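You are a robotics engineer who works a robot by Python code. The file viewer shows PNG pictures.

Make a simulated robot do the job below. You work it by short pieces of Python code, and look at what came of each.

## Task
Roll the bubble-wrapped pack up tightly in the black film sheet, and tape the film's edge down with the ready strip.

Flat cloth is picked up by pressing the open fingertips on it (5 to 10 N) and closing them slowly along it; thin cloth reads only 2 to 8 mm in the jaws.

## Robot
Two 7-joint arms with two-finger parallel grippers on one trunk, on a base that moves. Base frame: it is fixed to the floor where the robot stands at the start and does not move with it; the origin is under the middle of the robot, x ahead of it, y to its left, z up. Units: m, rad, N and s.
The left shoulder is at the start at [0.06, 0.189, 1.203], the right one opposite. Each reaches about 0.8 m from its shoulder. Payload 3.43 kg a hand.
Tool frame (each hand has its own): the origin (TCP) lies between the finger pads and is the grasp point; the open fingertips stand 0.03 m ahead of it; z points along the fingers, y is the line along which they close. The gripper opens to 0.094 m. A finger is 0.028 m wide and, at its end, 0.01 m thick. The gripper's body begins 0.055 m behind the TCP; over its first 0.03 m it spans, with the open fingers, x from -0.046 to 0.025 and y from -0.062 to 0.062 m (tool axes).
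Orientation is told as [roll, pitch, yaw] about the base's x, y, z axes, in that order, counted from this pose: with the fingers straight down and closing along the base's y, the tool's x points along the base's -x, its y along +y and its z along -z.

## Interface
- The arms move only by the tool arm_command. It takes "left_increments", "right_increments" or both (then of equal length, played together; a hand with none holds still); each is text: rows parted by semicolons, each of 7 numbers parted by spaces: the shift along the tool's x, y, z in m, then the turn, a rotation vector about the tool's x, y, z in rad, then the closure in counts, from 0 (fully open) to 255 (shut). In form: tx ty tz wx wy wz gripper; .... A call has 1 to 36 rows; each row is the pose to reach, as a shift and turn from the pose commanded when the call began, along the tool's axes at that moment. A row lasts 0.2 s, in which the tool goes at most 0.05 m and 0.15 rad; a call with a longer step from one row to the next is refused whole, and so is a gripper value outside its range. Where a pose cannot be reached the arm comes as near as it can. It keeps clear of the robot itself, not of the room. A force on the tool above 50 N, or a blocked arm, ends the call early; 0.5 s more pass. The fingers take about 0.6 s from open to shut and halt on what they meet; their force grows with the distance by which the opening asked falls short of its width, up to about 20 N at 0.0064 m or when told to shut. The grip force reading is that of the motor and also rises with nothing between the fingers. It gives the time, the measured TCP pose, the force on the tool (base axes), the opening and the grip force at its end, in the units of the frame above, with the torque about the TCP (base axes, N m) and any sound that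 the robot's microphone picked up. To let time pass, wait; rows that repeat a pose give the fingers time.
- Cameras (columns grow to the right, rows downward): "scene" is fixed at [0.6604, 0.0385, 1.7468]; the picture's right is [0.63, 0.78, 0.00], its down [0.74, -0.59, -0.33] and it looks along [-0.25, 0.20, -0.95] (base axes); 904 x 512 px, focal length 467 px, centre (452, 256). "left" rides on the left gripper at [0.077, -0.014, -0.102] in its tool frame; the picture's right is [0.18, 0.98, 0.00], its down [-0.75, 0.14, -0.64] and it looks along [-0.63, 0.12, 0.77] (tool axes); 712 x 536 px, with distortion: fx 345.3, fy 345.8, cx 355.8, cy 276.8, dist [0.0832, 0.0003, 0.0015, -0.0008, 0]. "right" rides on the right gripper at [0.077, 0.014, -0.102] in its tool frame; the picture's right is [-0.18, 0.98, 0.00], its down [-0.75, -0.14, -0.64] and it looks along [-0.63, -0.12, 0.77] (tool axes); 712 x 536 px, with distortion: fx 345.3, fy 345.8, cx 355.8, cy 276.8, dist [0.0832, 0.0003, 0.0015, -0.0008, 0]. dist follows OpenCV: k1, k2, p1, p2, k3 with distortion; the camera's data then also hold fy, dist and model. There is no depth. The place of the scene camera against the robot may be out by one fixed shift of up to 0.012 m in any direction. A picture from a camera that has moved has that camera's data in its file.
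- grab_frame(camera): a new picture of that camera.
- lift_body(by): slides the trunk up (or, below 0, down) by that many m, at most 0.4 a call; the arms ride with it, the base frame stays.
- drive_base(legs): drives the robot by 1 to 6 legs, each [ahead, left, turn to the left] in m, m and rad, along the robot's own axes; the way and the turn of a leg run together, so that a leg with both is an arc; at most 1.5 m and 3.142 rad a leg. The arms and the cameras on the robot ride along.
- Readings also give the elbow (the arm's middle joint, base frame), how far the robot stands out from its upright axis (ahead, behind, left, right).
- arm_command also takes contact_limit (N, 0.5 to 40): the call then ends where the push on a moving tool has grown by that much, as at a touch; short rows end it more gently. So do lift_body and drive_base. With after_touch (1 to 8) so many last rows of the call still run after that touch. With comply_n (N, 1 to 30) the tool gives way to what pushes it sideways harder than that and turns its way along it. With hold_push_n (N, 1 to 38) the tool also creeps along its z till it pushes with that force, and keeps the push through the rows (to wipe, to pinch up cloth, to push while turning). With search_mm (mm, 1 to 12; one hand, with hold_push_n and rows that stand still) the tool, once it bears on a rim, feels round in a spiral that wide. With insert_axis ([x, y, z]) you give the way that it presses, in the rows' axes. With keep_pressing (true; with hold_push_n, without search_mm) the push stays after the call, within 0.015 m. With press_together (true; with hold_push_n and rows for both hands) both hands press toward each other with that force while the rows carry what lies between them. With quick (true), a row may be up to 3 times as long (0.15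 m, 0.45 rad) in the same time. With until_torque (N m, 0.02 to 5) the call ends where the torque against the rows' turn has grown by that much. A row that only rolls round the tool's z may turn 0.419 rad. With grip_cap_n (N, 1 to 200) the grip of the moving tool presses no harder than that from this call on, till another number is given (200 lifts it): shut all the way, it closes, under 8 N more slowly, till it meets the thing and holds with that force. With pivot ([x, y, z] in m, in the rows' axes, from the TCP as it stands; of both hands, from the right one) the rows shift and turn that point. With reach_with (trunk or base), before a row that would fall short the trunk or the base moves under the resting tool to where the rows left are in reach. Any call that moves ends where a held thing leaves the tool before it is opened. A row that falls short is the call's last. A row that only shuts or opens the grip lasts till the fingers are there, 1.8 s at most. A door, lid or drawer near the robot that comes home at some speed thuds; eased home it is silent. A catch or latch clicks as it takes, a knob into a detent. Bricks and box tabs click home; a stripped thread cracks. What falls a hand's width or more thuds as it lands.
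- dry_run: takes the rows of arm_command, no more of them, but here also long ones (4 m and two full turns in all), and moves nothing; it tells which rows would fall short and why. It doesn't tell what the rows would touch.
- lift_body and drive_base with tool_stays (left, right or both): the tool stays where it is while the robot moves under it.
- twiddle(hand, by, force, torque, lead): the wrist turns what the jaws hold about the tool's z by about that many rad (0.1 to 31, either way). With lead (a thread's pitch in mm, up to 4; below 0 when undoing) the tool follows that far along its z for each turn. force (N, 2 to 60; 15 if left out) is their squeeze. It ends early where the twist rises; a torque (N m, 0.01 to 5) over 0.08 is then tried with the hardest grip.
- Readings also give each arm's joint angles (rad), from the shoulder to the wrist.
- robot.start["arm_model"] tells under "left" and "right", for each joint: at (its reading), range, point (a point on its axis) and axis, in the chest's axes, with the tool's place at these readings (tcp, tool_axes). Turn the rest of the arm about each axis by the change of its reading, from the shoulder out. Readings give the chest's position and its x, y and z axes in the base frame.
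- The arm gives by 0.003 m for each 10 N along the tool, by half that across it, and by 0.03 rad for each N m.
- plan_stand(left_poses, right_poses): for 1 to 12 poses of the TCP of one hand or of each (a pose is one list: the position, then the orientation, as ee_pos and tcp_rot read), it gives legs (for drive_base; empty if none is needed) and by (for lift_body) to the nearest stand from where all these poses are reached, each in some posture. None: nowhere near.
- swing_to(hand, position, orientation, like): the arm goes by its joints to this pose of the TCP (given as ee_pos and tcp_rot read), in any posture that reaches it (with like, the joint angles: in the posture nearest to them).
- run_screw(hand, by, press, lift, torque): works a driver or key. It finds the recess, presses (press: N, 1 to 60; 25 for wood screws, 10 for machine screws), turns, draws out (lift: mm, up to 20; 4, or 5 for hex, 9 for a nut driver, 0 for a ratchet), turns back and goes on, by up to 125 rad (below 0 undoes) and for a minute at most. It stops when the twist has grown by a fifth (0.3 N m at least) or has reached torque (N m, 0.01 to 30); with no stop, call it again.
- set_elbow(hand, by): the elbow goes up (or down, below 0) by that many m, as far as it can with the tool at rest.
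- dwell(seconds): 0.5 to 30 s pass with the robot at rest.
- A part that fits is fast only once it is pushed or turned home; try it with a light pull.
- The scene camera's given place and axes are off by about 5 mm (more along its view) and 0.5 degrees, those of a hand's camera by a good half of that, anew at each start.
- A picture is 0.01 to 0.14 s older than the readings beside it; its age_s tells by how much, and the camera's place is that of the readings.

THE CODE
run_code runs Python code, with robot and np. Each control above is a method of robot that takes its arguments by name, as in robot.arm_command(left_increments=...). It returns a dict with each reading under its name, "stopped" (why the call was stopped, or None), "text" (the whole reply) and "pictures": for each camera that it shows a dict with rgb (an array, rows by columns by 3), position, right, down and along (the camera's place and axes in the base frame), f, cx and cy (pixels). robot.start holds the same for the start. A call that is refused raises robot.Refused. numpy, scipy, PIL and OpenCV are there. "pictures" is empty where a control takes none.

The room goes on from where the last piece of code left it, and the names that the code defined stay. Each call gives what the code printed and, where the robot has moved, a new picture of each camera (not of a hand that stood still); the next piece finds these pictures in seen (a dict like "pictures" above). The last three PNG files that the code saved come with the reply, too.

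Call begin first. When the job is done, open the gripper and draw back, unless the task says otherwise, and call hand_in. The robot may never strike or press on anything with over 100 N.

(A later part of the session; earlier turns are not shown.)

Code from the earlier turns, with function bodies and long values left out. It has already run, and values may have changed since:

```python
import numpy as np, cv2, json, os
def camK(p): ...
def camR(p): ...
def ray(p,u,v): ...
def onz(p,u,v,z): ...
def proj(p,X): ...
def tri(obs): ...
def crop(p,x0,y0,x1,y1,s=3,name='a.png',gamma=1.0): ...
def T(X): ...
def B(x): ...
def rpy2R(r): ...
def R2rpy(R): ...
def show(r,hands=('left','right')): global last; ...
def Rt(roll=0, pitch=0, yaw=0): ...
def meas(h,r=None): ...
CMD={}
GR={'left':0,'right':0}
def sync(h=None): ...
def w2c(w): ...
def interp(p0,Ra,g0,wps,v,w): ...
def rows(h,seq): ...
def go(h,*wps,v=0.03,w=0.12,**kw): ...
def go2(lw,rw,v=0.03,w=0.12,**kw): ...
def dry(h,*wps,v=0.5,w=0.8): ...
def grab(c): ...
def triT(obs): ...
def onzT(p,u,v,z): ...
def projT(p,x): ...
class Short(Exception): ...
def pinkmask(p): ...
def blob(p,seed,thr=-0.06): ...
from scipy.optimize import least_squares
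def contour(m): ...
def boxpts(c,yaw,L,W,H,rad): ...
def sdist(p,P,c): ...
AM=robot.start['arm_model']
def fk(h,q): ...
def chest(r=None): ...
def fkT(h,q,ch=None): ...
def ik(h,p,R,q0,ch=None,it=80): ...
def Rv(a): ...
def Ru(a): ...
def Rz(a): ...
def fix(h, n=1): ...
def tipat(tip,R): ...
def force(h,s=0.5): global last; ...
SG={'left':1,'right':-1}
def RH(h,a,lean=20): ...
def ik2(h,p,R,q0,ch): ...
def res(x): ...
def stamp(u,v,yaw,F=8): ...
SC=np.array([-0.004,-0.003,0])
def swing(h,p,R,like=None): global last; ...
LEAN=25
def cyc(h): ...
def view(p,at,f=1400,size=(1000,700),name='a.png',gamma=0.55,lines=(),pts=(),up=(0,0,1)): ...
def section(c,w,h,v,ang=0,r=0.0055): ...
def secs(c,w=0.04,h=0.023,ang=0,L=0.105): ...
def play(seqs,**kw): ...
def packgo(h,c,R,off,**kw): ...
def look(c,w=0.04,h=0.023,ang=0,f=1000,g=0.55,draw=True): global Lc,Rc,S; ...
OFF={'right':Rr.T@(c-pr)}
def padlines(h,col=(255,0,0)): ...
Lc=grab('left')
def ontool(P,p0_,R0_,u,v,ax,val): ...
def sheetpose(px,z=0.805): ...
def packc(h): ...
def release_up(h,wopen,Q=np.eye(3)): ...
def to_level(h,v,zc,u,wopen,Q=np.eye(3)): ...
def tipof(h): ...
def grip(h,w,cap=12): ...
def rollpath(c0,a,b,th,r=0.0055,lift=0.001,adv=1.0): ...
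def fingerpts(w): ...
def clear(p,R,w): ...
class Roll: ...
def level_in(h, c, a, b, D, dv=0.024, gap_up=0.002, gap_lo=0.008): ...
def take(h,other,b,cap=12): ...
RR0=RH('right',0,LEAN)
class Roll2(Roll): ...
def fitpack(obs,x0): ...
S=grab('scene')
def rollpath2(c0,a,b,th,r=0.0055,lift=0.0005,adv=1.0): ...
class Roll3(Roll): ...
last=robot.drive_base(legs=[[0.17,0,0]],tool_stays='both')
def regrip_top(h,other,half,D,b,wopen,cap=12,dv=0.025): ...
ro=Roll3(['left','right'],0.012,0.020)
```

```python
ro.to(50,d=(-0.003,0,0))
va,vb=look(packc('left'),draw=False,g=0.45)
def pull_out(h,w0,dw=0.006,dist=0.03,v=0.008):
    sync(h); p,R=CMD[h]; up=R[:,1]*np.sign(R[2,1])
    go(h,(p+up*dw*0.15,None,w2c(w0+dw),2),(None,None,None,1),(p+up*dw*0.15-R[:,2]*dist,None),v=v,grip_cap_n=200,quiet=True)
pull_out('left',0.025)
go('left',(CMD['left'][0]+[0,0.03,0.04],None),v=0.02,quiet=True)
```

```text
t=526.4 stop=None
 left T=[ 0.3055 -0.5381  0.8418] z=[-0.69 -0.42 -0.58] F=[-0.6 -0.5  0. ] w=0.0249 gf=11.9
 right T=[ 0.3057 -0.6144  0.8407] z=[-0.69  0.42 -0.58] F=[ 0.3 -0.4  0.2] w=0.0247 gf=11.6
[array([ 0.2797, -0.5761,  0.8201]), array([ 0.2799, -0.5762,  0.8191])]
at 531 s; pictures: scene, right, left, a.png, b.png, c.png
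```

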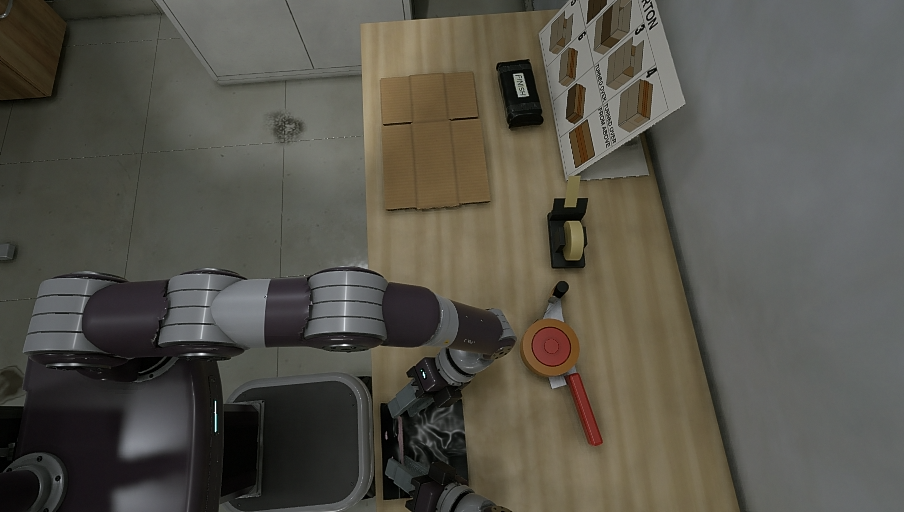

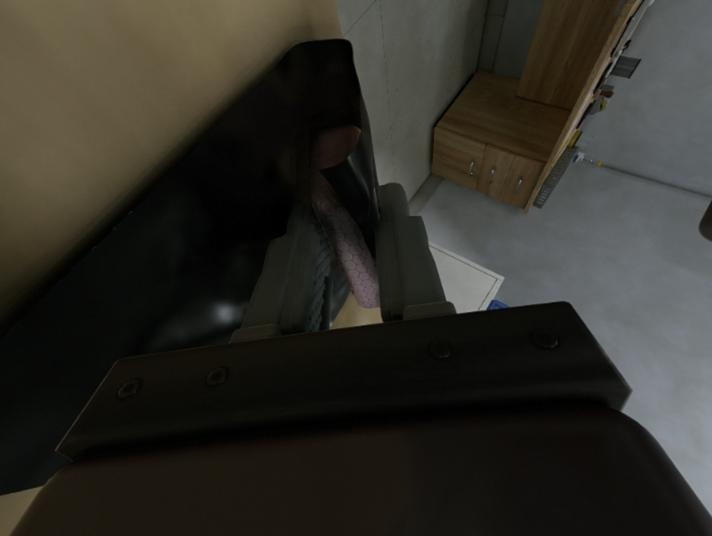

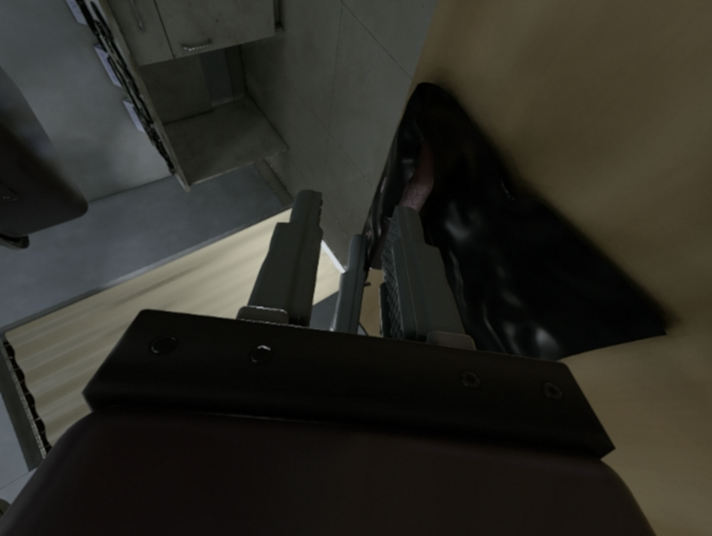

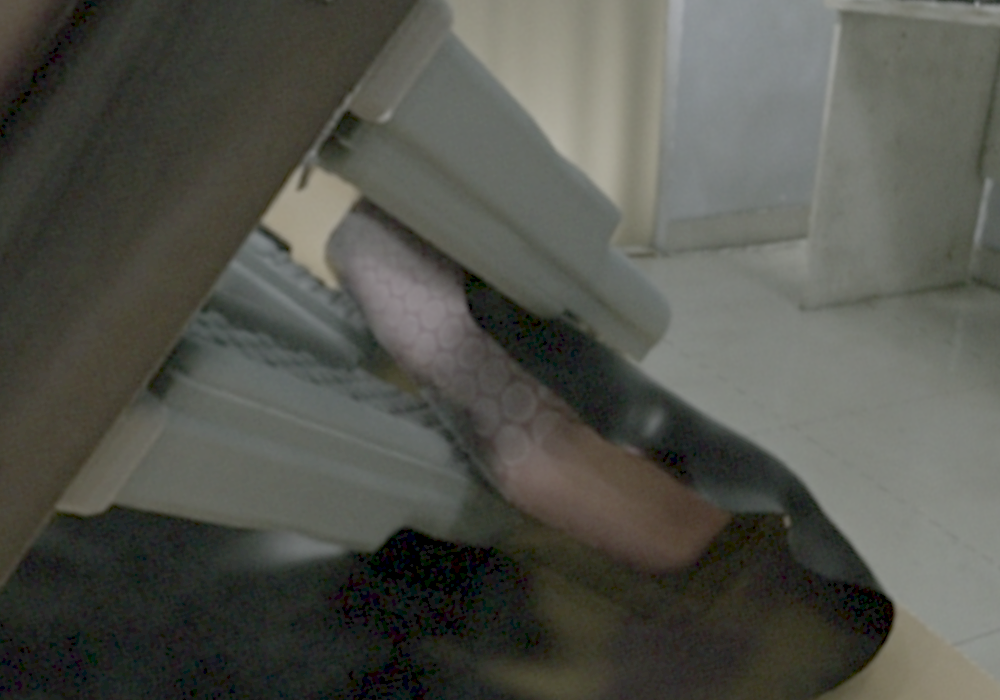

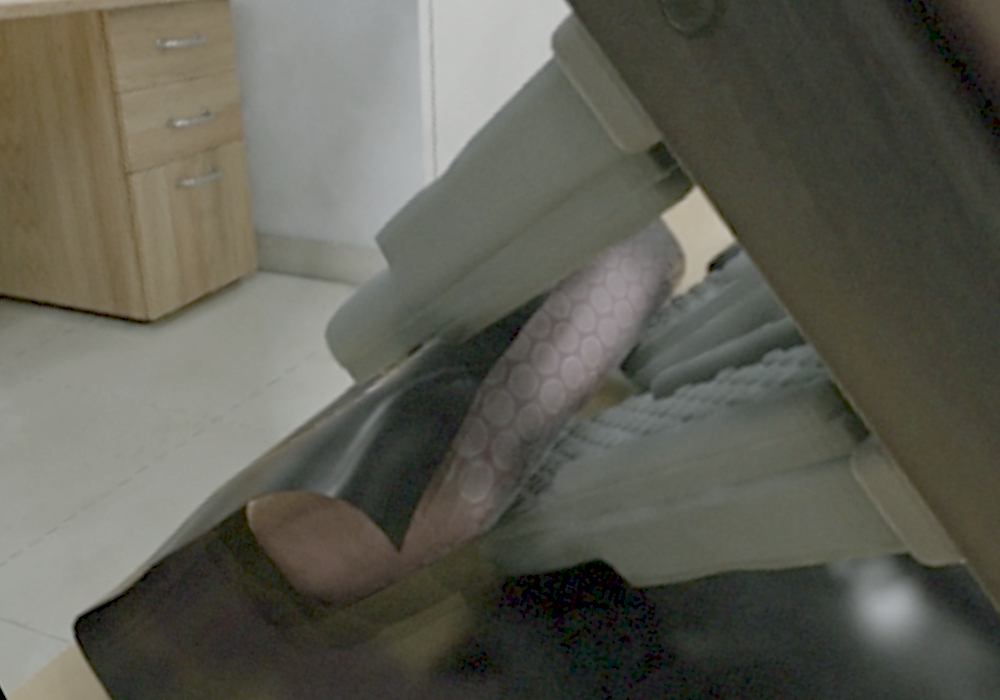

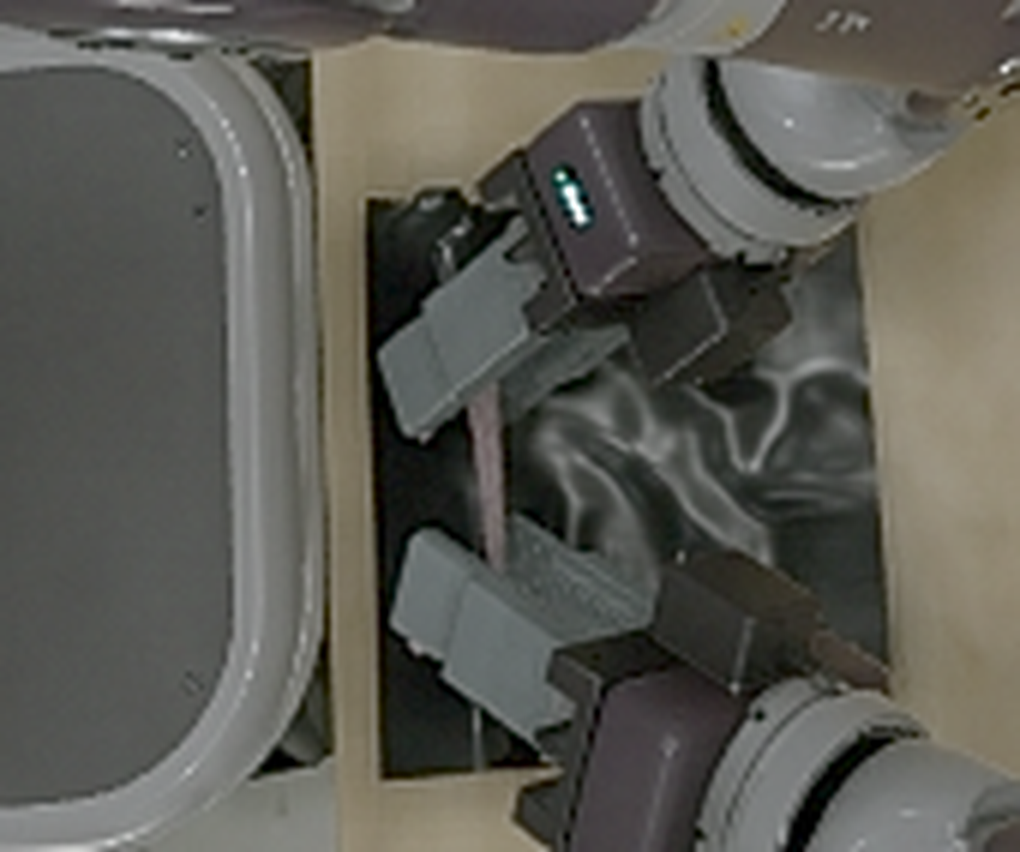

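```python
c=packc('right')
Rl0=RH('left',0,18)
go('left',(tipat([0.285,-0.51,0.885],Rl0),Rl0,255),(tipat([0.276,c[1]+0.022,0.853],Rl0),Rl0),v=0.015,w=0.1,quiet=True); fix('left')
view(grab('left'),c,f=1000,name='d.png',gamma=0.45)
pull_out('right',0.025,dist=0.032,v=0.006)
go('right',(CMD['right'][0]+[0.0,-0.03,0.03],None),v=0.02)
va,vb=look(np.array([0.29,c[1],0.813]),draw=False,g=0.45)
```

```text
t=541.7 stop=None
 right T=[ 0.328  -0.6598  0.8922] z=[-0.69  0.42 -0.58] F=[ 0.9 -1.2  0.6] w=0.0310 gf=0.1
at 542 s; pictures: scene, right, left, a.png, b.png, c.png
```

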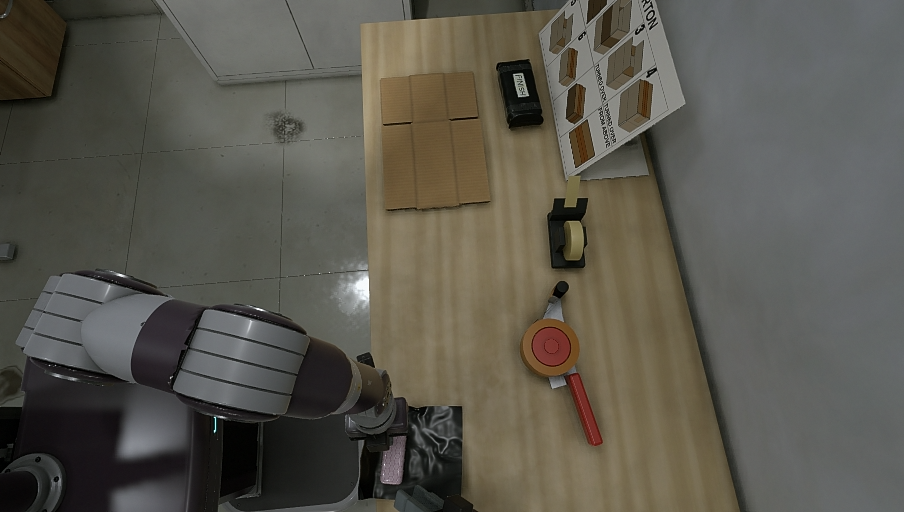

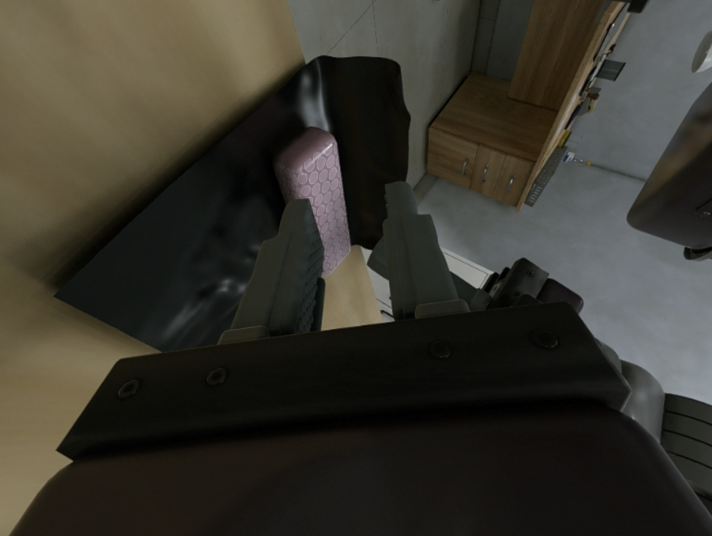

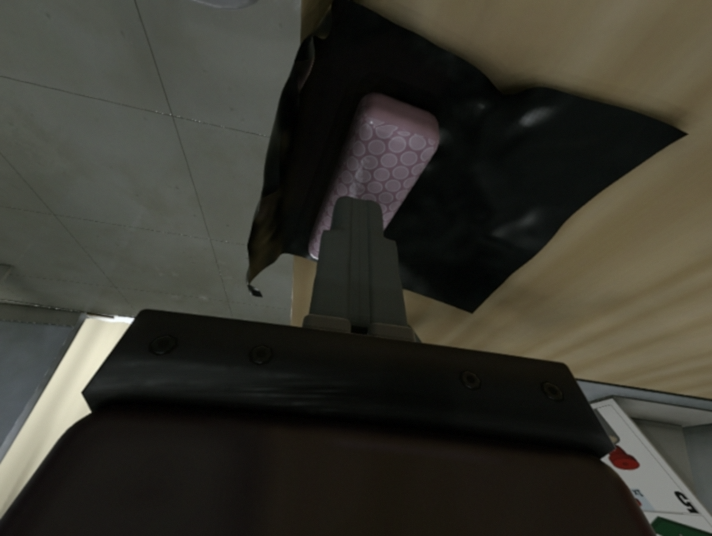

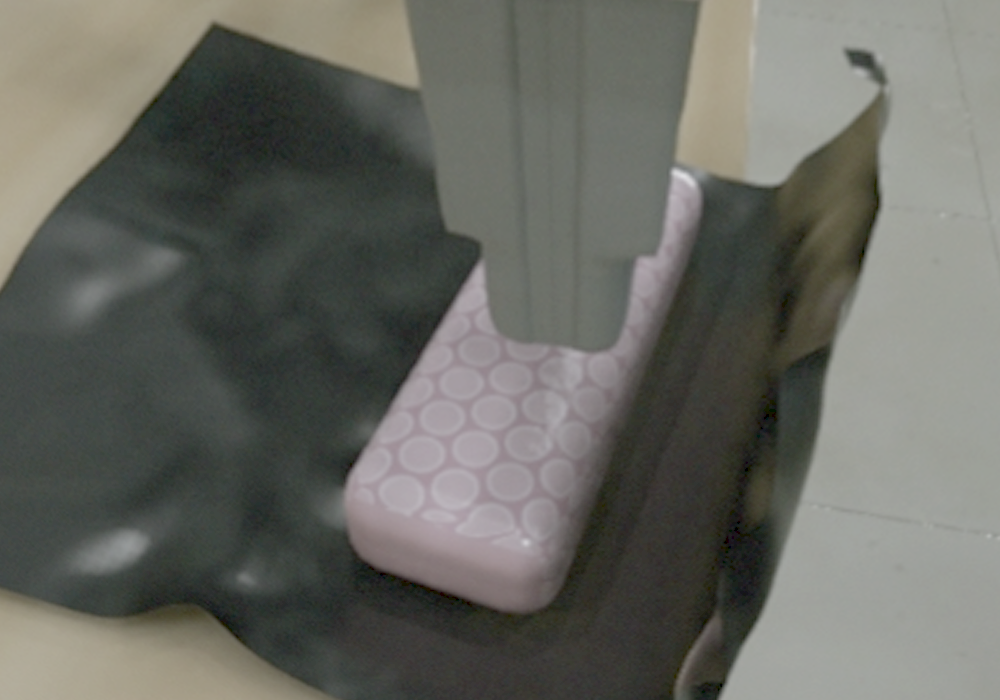

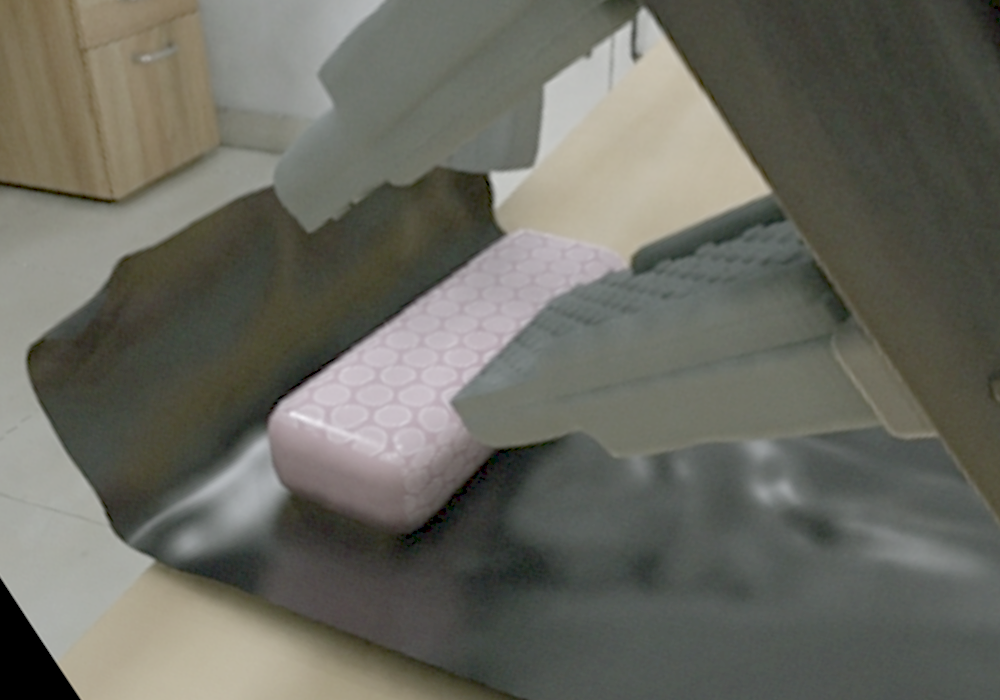

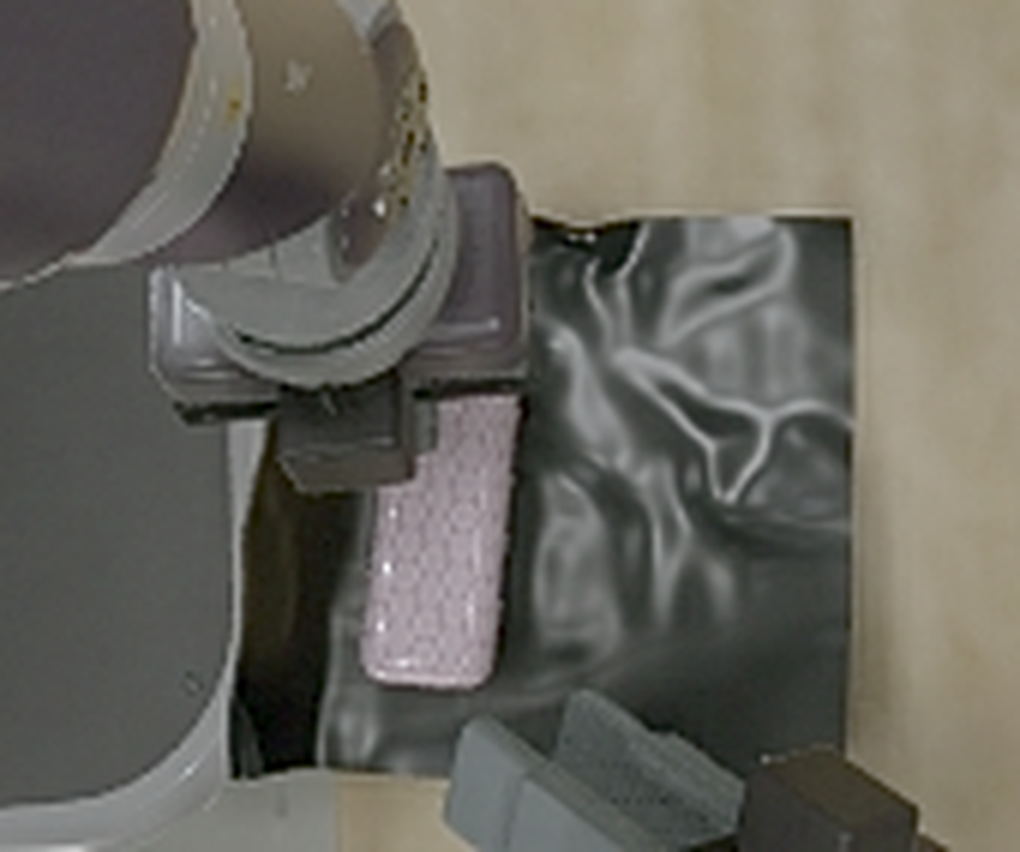

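```python
import inspect
print(meas('left'), meas('right'), chest())
look(np.array([0.28,-0.578,0.815]))
```

```text
(array([ 0.2769, -0.5449,  0.881 ]), array([[-0.0049,  1.    , -0.0014],
       [ 0.9511,  0.0042, -0.3089],
       [-0.3089, -0.0029, -0.9511]])) (array([ 0.328 , -0.6598,  0.8922]), array([[-0.3194, -0.6444, -0.6948],
       [-0.9073, -0.0037,  0.4204],
       [-0.2735,  0.7647, -0.5835]])) (array([-0.0914, -0.5671,  1.1959]), array([[ 1.    ,  0.0007,  0.0022],
       [-0.0007,  1.    , -0.0004],
       [-0.0022,  0.0004,  1.    ]]))
at 542 s; pictures: a.png, b.png, c.png
```

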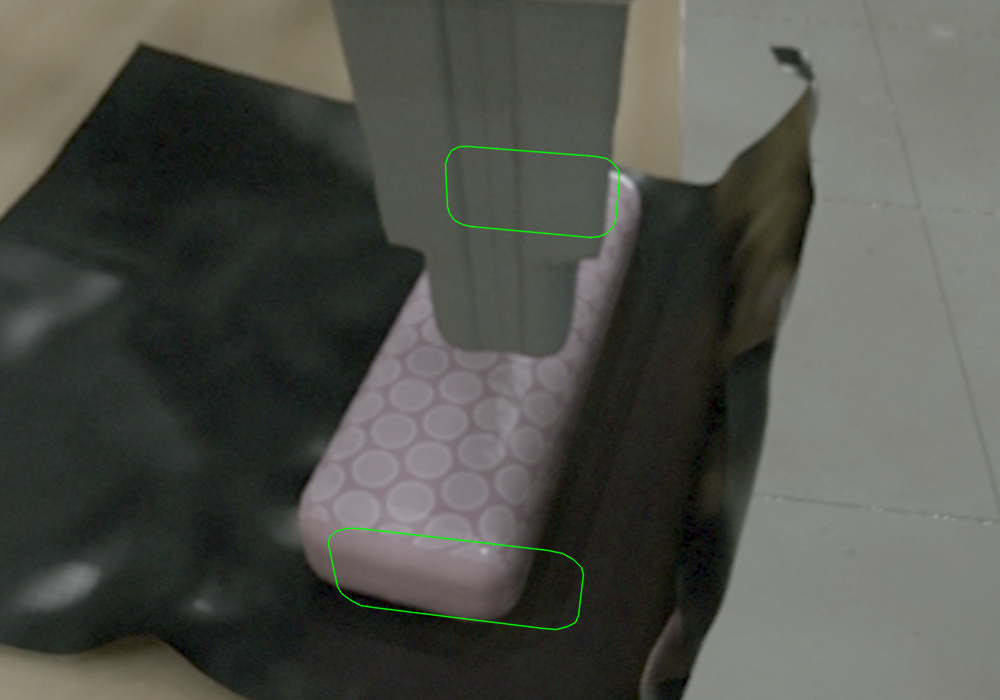

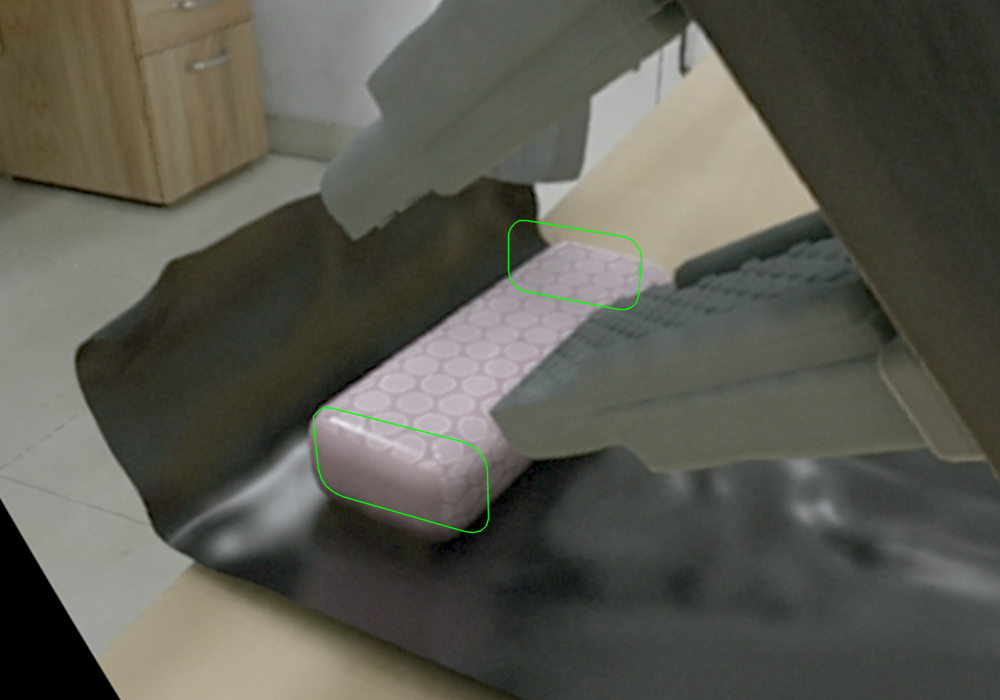

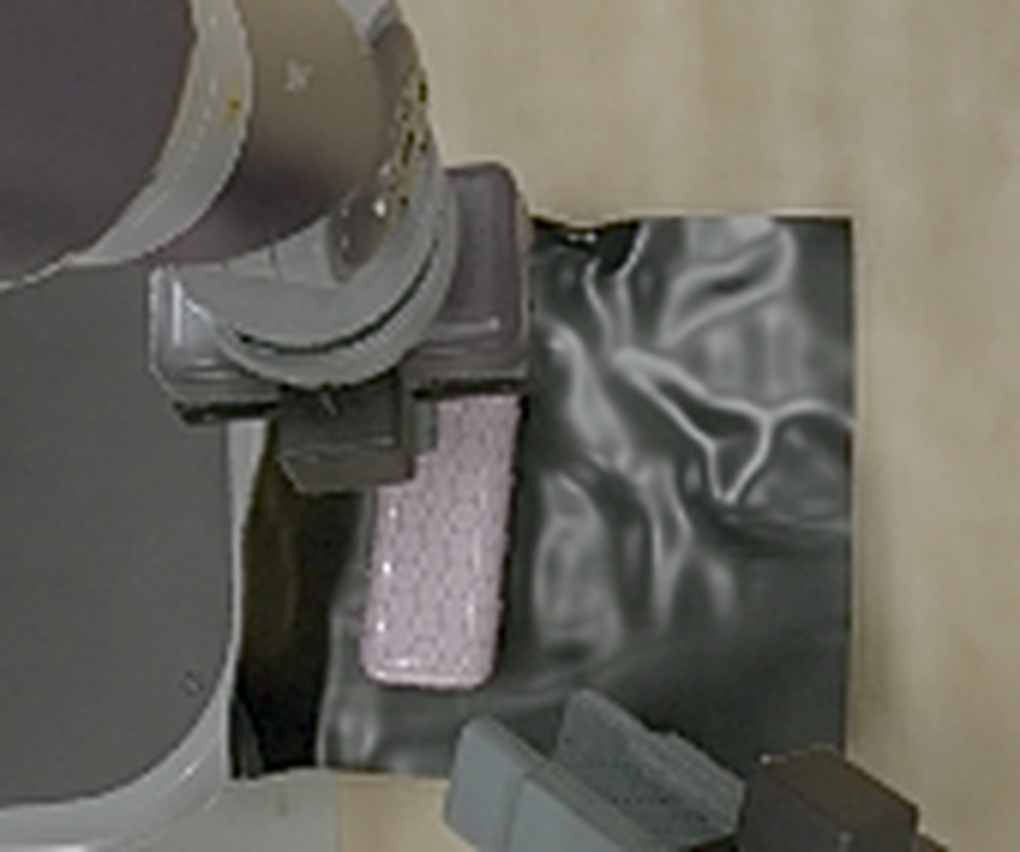

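```python
def sp(x,y,z): return onzT(S,320+x/6,370+y/6,z)+SC
fl,fr=sp(852,218,0.802),sp(845,755,0.802)
print('far corners',fl,fr)
pk=[sp(365,680,0.818),sp(487,688,0.818),sp(522,400,0.818)]
print('pack',pk)
print('near right corner',sp(232,775,0.835),'crease right end',sp(322,770,0.803),'table edge',sp(337,820,0.8))
d=fl-fr; d/=np.linalg.norm(d); n=np.array([d[1],-d[0],0])
print('tail',[(fr-p)@n for p in pk],(fr-sp(322,770,0.803))@n)
def RF(h,cam=1,tilt=0):
    # level hand pointing across (right: +v, left: -v), closing vertically; cam=+1 camera ahead, -1 behind
    z=np.array([0,1.,0]) if h=='right' else np.array([0,-1.,0])
    x=np.array([cam,0,0.]); y=np.cross(z,x)
    return Ru(tilt)@np.column_stack([x,y,z])
print(AM['right']['range'])
rng=np.random.default_rng(0)
def sols(h,p,R,ch=None,n=25):
    lo,hi=np.array(AM[h]['range']).T; out=[]
    for k in range(n):
        q,e=ik(h,p,R,last[h+'_joint angles'] if k==0 else rng.uniform(lo,hi),ch)
        if e<1e-3: out.append((min((q-lo).min(),(hi-q).min()),q))
    out.sort(key=lambda t:-t[0]); return out
print(last['left_joint angles'],last['right_joint angles'])
for cu in (-0.09,-0.26):
  ch=(np.array([cu,-0.567,1.196]),np.eye(3))
  for h in ('right','left'):
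    for cam in (1,-1):
        s=sols(h,np.array([0.29,-0.567,0.95]),RF(h,cam),ch)
        print(cu,h,cam,len(s),[(round(m,2),q.round(2)) for m,q in s[:2]])
```

```text
far corners [ 0.4189 -0.5111  0.802 ] [ 0.4027 -0.6653  0.802 ]
pack [array([ 0.2607, -0.6307,  0.818 ]), array([ 0.2971, -0.636 ,  0.818 ]), array([ 0.3118, -0.5563,  0.818 ])]
near right corner [ 0.2237 -0.6507  0.835 ] crease right end [ 0.2447 -0.656   0.803 ] table edge [ 0.2483 -0.6703  0.8   ]
tail [np.float64(0.14478429354529745), np.float64(0.10801858178194676), np.float64(0.10171349872897124)] 0.15808661370182814
[[-2.25147, 2.25147], [-0.31416, 2.70526], [-0.45379, 1.65806], [0.03491, 2.56563], [-2.86234, 2.86234], [-2.00713, 0.95993], [-3.00197, 3.00197]]
[-0.321, 0.766, 0.377, 1.92, -1.485, -0.298, 0.251] [-0.021, 1.471, -0.148, 1.218, -2.69, -1.473, 1.534]
-0.09 right 1 10 [(np.float64(0.44), array([ 0.05,  1.22,  0.31,  1.69, -1.62, -1.57, -1.65])), (np.float64(0.44), array([ 0.05,  1.2 ,  0.35,  1.67, -1.62, -1.57, -1.64]))]
-0.09 right -1 10 [(np.float64(0.44), array([ 0.05,  1.38,  0.01,  1.87, -1.62, -1.56,  1.46])), (np.float64(0.44), array([ 0.05,  1.34,  0.08,  1.83, -1.62, -1.57,  1.46]))]
-0.09 left 1 10 [(np.float64(0.44), array([ 0.05,  1.11,  0.53,  1.54, -1.62, -1.57, -1.61])), (np.float64(0.43), array([ 0.05,  0.83,  1.12,  1.06, -1.62, -1.58, -1.44]))]
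-0.09 left -1 10 [(np.float64(0.44), array([ 0.05,  1.35,  0.07,  1.84, -1.62, -1.57,  1.46])), (np.float64(0.44), array([ 0.05,  1.22,  0.32,  1.68, -1.62, -1.57,  1.49]))]
-0.26 right 1 7 [(np.float64(0.42), array([ 0.03,  1.51,  0.16,  0.88, -1.6 , -1.59, -0.98])), (np.float64(0.42), array([ 0.03,  1.42,  0.44,  0.63, -1.6 , -1.59, -0.91]))]
-0.26 right -1 9 [(np.float64(0.42), array([ 0.03,  1.53,  0.11,  0.92, -1.6 , -1.59,  2.15])), (np.float64(0.42), array([ 0.03,  1.48,  0.25,  0.81, -1.6 , -1.59,  2.18]))]
-0.26 left 1 9 [(np.float64(0.42), array([ 0.03,  1.58,  0.01,  0.99, -1.6 , -1.59, -1.  ])), (np.float64(0.42), array([ 0.03,  1.41,  0.46,  0.6 , -1.6 , -1.59, -0.91]))]
-0.26 left -1 11 [(np.float64(0.42), array([ 0.03,  1.44,  0.35,  0.71, -1.6 , -1.59,  2.2 ])), (np.float64(0.42), array([ 0.03,  1.43,  0.39,  0.68, -1.6 , -1.59,  2.21]))]
at 542 s; pictures: none, as the robot has not moved
```

```python
for cu,cv in ((-0.26,-0.567),(-0.26,-0.48),(-0.26,-0.40),(-0.22,-0.48),(-0.30,-0.48)):
  for cz in (1.196,1.12):
    ch=(np.array([cu,cv,cz]),np.eye(3))
    out=[]
    for h,p,R in (('right',[0.205,-0.578,0.812],RH('right',-90,0)),('right',[0.17,-0.578,0.78],RH('right',-90,0)),('left',[0.26,-0.578,0.85],RH('left',0,0)),('right',[0.28,-0.578,0.835],RH('right',0,0)),('right',[0.32,-0.578,0.835],RH('right',35,0))):
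        s=sols(h,np.array(p),R,ch,n=10); out.append(round(s[0][0],2) if s else None)
    print(cu,cv,cz,out)
print(last['trunk travel left (down, up)'],last['stands out'])
```

```text
-0.26 -0.567 1.196 [None, np.float64(0.39), np.float64(0.11), None, None]
-0.26 -0.567 1.12 [np.float64(0.39), np.float64(0.35), None, np.float64(0.22), None]
-0.26 -0.48 1.196 [np.float64(0.37), np.float64(0.34), np.float64(0.13), np.float64(0.17), None]
-0.26 -0.48 1.12 [np.float64(0.27), np.float64(0.14), np.float64(0.07), np.float64(0.24), None]
-0.26 -0.4 1.196 [np.float64(0.21), np.float64(0.25), None, np.float64(0.42), None]
-0.26 -0.4 1.12 [np.float64(0.19), np.float64(0.14), None, np.float64(0.17), None]
-0.22 -0.48 1.196 [np.float64(0.24), np.float64(0.26), np.float64(0.22), np.float64(0.53), None]
-0.22 -0.48 1.12 [np.float64(0.23), np.float64(0.18), np.float64(0.21), np.float64(0.16), None]
-0.3 -0.48 1.196 [np.float64(0.46), np.float64(0.34), None, np.float64(0.21), None]
-0.3 -0.48 1.12 [np.float64(0.29), np.float64(0.27), None, np.float64(0.15), None]
[-0.767, 0.223] [0.623, 0.261, 0.271, 0.267]
at 542 s; pictures: none, as the robot has not moved
```

```python
sync()
go('right',(CMD['right'][0]+np.array([0.0,-0.05,0.01]),None,None))
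RLy=Rz(-7.5)@RH('left',0,0)
go('left',(tipat([0.289,-0.580,0.862],RLy),RLy,w2c(0.05),4),(None,None,None,2))
fix('left'); print(tipof('left'))
a,b=look(np.array([0.289,-0.580,0.8122]),draw=False,g=0.5)
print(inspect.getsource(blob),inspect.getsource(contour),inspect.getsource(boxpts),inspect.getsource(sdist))
```

```text
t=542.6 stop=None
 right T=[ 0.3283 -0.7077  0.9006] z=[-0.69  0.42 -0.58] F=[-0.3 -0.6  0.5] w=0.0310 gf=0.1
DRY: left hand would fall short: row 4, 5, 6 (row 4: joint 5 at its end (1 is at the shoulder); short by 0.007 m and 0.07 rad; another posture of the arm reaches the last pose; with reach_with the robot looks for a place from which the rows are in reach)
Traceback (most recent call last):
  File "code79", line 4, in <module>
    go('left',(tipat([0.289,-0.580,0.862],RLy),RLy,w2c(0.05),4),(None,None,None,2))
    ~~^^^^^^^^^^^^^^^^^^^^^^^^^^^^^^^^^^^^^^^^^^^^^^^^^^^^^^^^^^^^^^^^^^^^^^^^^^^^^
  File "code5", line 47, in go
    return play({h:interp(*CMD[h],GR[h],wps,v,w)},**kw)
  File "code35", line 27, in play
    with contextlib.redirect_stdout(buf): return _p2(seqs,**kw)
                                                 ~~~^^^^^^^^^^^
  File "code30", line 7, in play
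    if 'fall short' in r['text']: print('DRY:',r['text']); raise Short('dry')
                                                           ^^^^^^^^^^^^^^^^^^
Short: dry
at 543 s; pictures: scene, right
```

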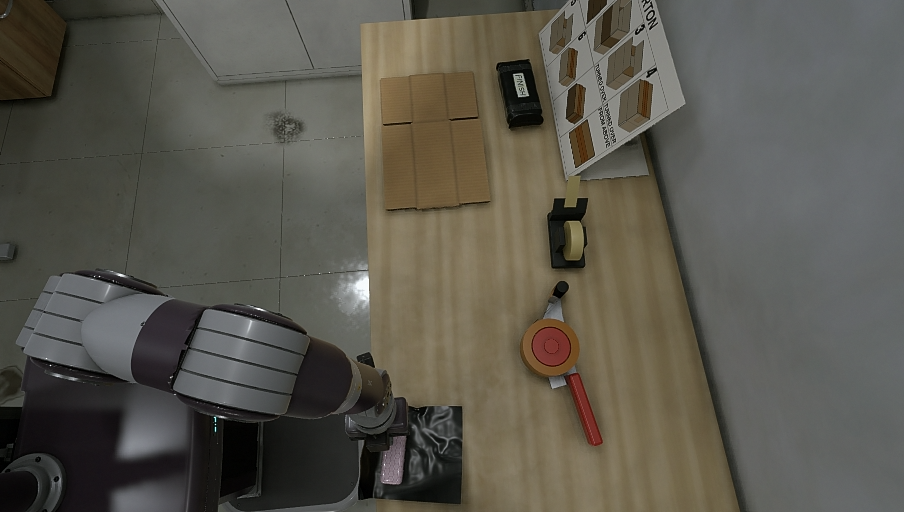

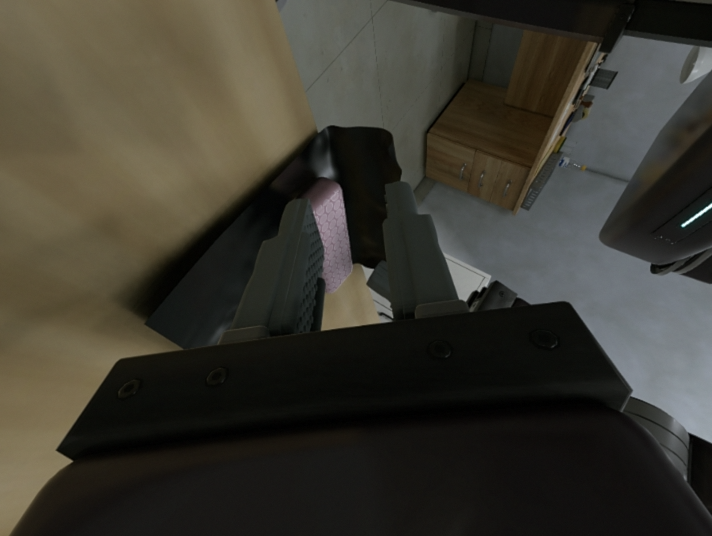

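```python
print(AM['left']['range'])
RLy=Rz(-7.5)@RH('left',0,12)
go('left',(tipat([0.289,-0.578,0.862],RLy),RLy,w2c(0.05),4),(None,None,None,2))
fix('left'); print(tipof('left'))
a,b=look(np.array([0.289,-0.580,0.8122]),draw=False,g=0.5)
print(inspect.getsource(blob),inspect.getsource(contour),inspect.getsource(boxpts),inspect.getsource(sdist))
```

```text
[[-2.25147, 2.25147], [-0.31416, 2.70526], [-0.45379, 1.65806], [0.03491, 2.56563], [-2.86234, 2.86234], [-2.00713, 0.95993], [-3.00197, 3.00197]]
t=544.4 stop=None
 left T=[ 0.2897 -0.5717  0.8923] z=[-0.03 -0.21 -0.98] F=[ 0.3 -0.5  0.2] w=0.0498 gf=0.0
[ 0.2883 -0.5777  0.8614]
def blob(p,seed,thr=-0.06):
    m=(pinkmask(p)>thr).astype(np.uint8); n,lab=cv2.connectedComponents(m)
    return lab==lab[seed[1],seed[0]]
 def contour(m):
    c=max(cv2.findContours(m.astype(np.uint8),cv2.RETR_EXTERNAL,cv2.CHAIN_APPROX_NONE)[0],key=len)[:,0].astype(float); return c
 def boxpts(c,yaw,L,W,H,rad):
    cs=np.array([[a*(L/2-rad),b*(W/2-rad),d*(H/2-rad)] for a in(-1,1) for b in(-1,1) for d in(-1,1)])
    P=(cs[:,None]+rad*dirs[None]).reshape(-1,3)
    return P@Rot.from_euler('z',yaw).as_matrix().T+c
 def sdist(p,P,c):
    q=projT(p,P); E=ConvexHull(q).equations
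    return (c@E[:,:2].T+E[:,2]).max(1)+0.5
at 545 s; pictures: scene, left, a.png, b.png, c.png
```

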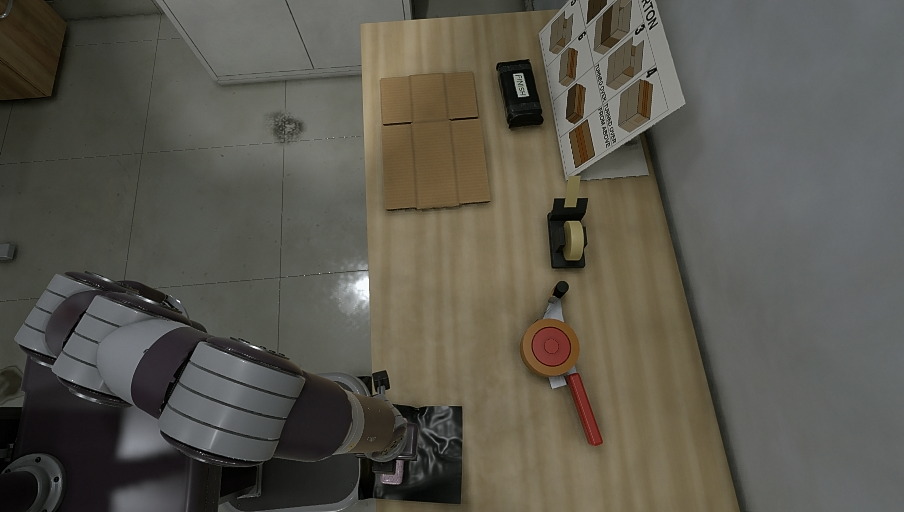

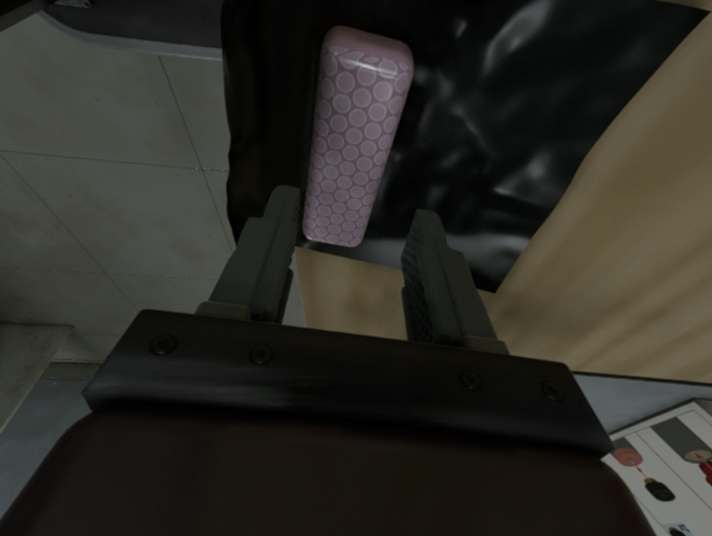

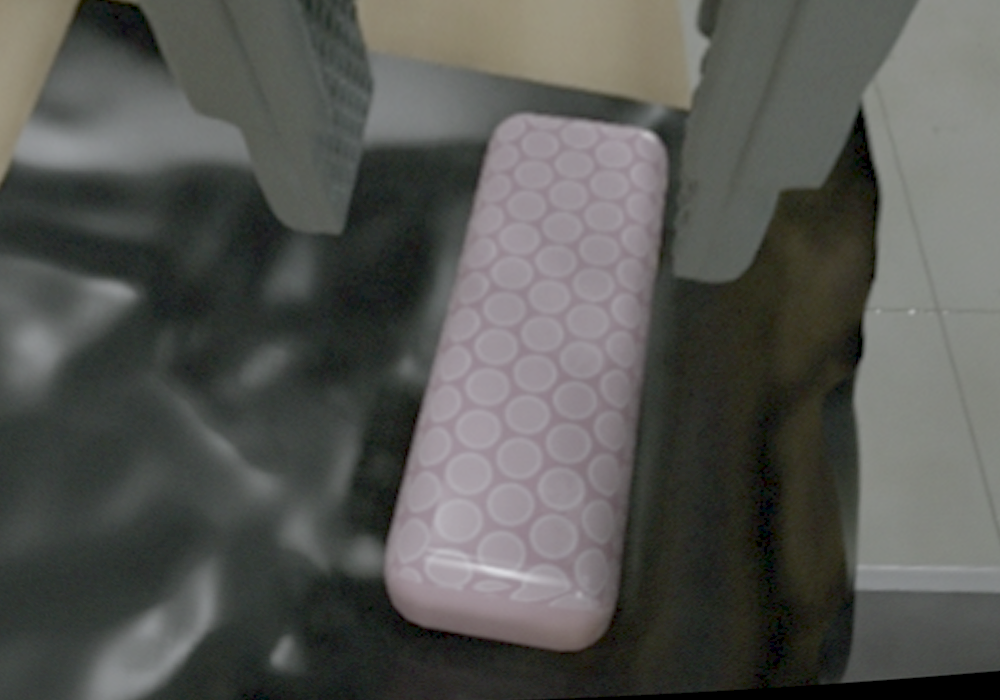

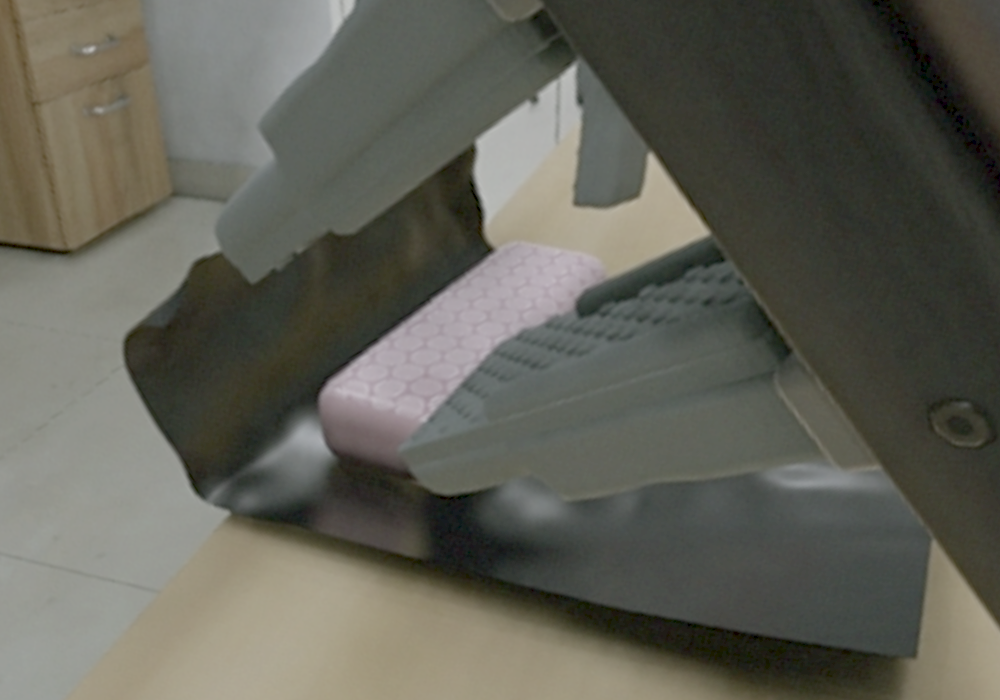

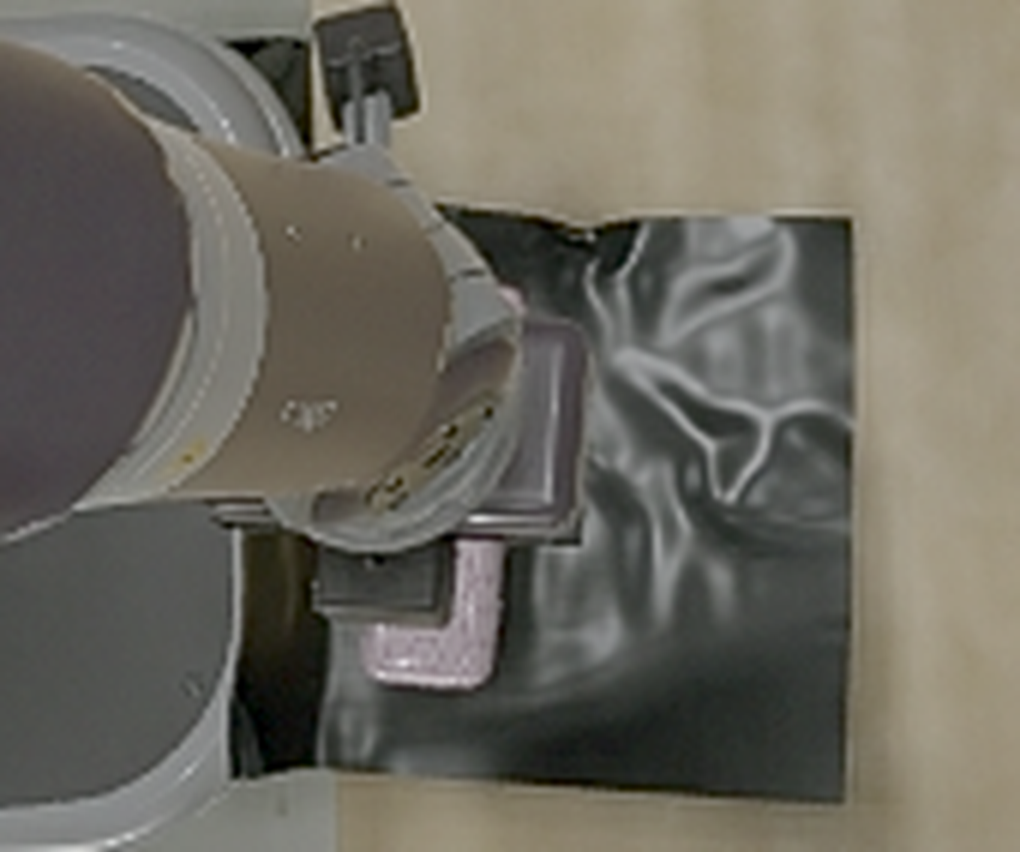

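```python
m=blob(Lc,(350,150)); c=contour(m); print(len(c),c.min(0),c.max(0))
x=fitpack([(Lc,c)],[0.289,-0.58,np.radians(83)]); print(x[:2],np.degrees(x[2]))
e1=onzT(a,372,55,0.802); e2=onzT(a,685,108,0.802); print(e1,e2,np.degrees(np.arctan2((e1-e2)[1],(e1-e2)[0])))
fr2=onzT(Lc,497,292,0.803); fl2=onzT(Lc,709,12,0.803); print(fr2,fl2,np.degrees(np.arctan2((fl2-fr2)[1],(fl2-fr2)[0])))
print('scene far right',sp(845,802,0.805),sp(852,218,0.802), sp(322,770,0.803))
print('table edge', onzT(a,676,5,0.8),onzT(a,688,105,0.8))
```

```text
916 [302.  26.] [425. 267.]
[ 0.2835 -0.58  ] 84.7428864577517
[ 0.324  -0.6768  0.802 ] [ 0.2454 -0.6592  0.802 ] -12.679157527398177
[ 0.4058 -0.6986  0.803 ] [ 0.4139 -0.5177  0.803 ] 87.44703525605028
scene far right [ 0.4015 -0.6775  0.805 ] [ 0.4189 -0.5111  0.802 ] [ 0.2447 -0.656   0.803 ]
table edge [ 0.2441 -0.7012  0.8   ] [ 0.244  -0.6624  0.8   ]
at 545 s; pictures: none, as the robot has not moved
```

```python
m2=cv2.morphologyEx(m.astype(np.uint8),cv2.MORPH_OPEN,np.ones((9,9),np.uint8))>0
m2[250:]=False
c=contour(m2); print(len(c),c.min(0),c.max(0))
pts=np.array([(386,560),(408,455),(432,350),(460,235),(487,135),(667,165),(658,280),(642,420),(620,580),(540,114),(620,123),(450,634),(550,648)],float)
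x=fitpack([(a,pts)],[0.289,-0.58,np.radians(83)]); print(x[:2],np.degrees(x[2]))
P=boxpts(np.array([x[0],x[1],0.8122]),x[2],0.110,0.039,0.023,0.006); print(sdist(a,P,pts).round(1))
def res(x):
    P=boxpts(np.array([x[0],x[1],x[3]]),x[2],0.110,0.039,0.023,0.006); return sdist(a,P,pts)
s=least_squares(res,[*x,0.8122],x_scale=[1,1,20,1]); print(s.x,np.degrees(s.x[2]),s.fun.round(1))
```

```text
650 [302.  29.] [415. 249.]
[ 0.2811 -0.5801] 81.75489717778716
[-2.8  0.7  2.4  2.6  0.3  3.1  6.1  4.9 -0.3  3.8  4.2  2.7  0.1]
[ 0.2808 -0.5791  1.4266  0.8144] 81.73701705806958 [-3.1  0.5  2.3  2.6  0.2  0.5  3.4  1.9 -3.5 -0.7 -0.3  1.1 -1.6]
at 545 s; pictures: none, as the robot has not moved
```

```python
RLy=Rz(-8)@RH('left',0,12)
go('left',(tipat([0.283,-0.580,0.835],RLy),RLy,w2c(0.049),3),(None,None,None,1),quiet=True)
fix('left')
go('left',(tipat([0.283,-0.580,0.8115],RLy),RLy,None,4),contact_limit=4)
grip('left',0.040,8)
print(tipof('left'))
p0=CMD['left'][0].copy()
RL2=Rz(-6.5)@RH('left',0,12)
t2=np.array([0.283,-0.580,0.8115])+Rz(-6.5)@np.array([-0.014,0,0])
go('left',(p0+[0,0,0.004],None,None,2),(tipat(t2+[0,0,0.004],RL2),RL2,None,4))
go('left',(tipat(t2+[0,0,-0.003],RL2),RL2,None,4),contact_limit=3) if False else None
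a,b=look(np.array([0.275,-0.580,0.8122]),draw=False,g=0.5)
```

```text
t=548.0 stop=None
 left T=[ 0.2831 -0.5733  0.8407] z=[-0.02 -0.21 -0.98] F=[ 0.6  0.  -0.3] w=0.0498 gf=0.0
t=550.5 stop=None
 left T=[ 0.2835 -0.5732  0.841 ] z=[-0.03 -0.2  -0.98] F=[ 0.6  0.4 -0.3] w=0.0406 gf=6.8
[ 0.2827 -0.5794  0.8116]
t=552.0 stop=None
 left T=[ 0.2687 -0.5729  0.8462] z=[-0.02 -0.2  -0.98] F=[-0.1 -1.1 -0.1] w=0.0406 gf=6.9
at 552 s; pictures: scene, left, a.png, b.png, c.png
```

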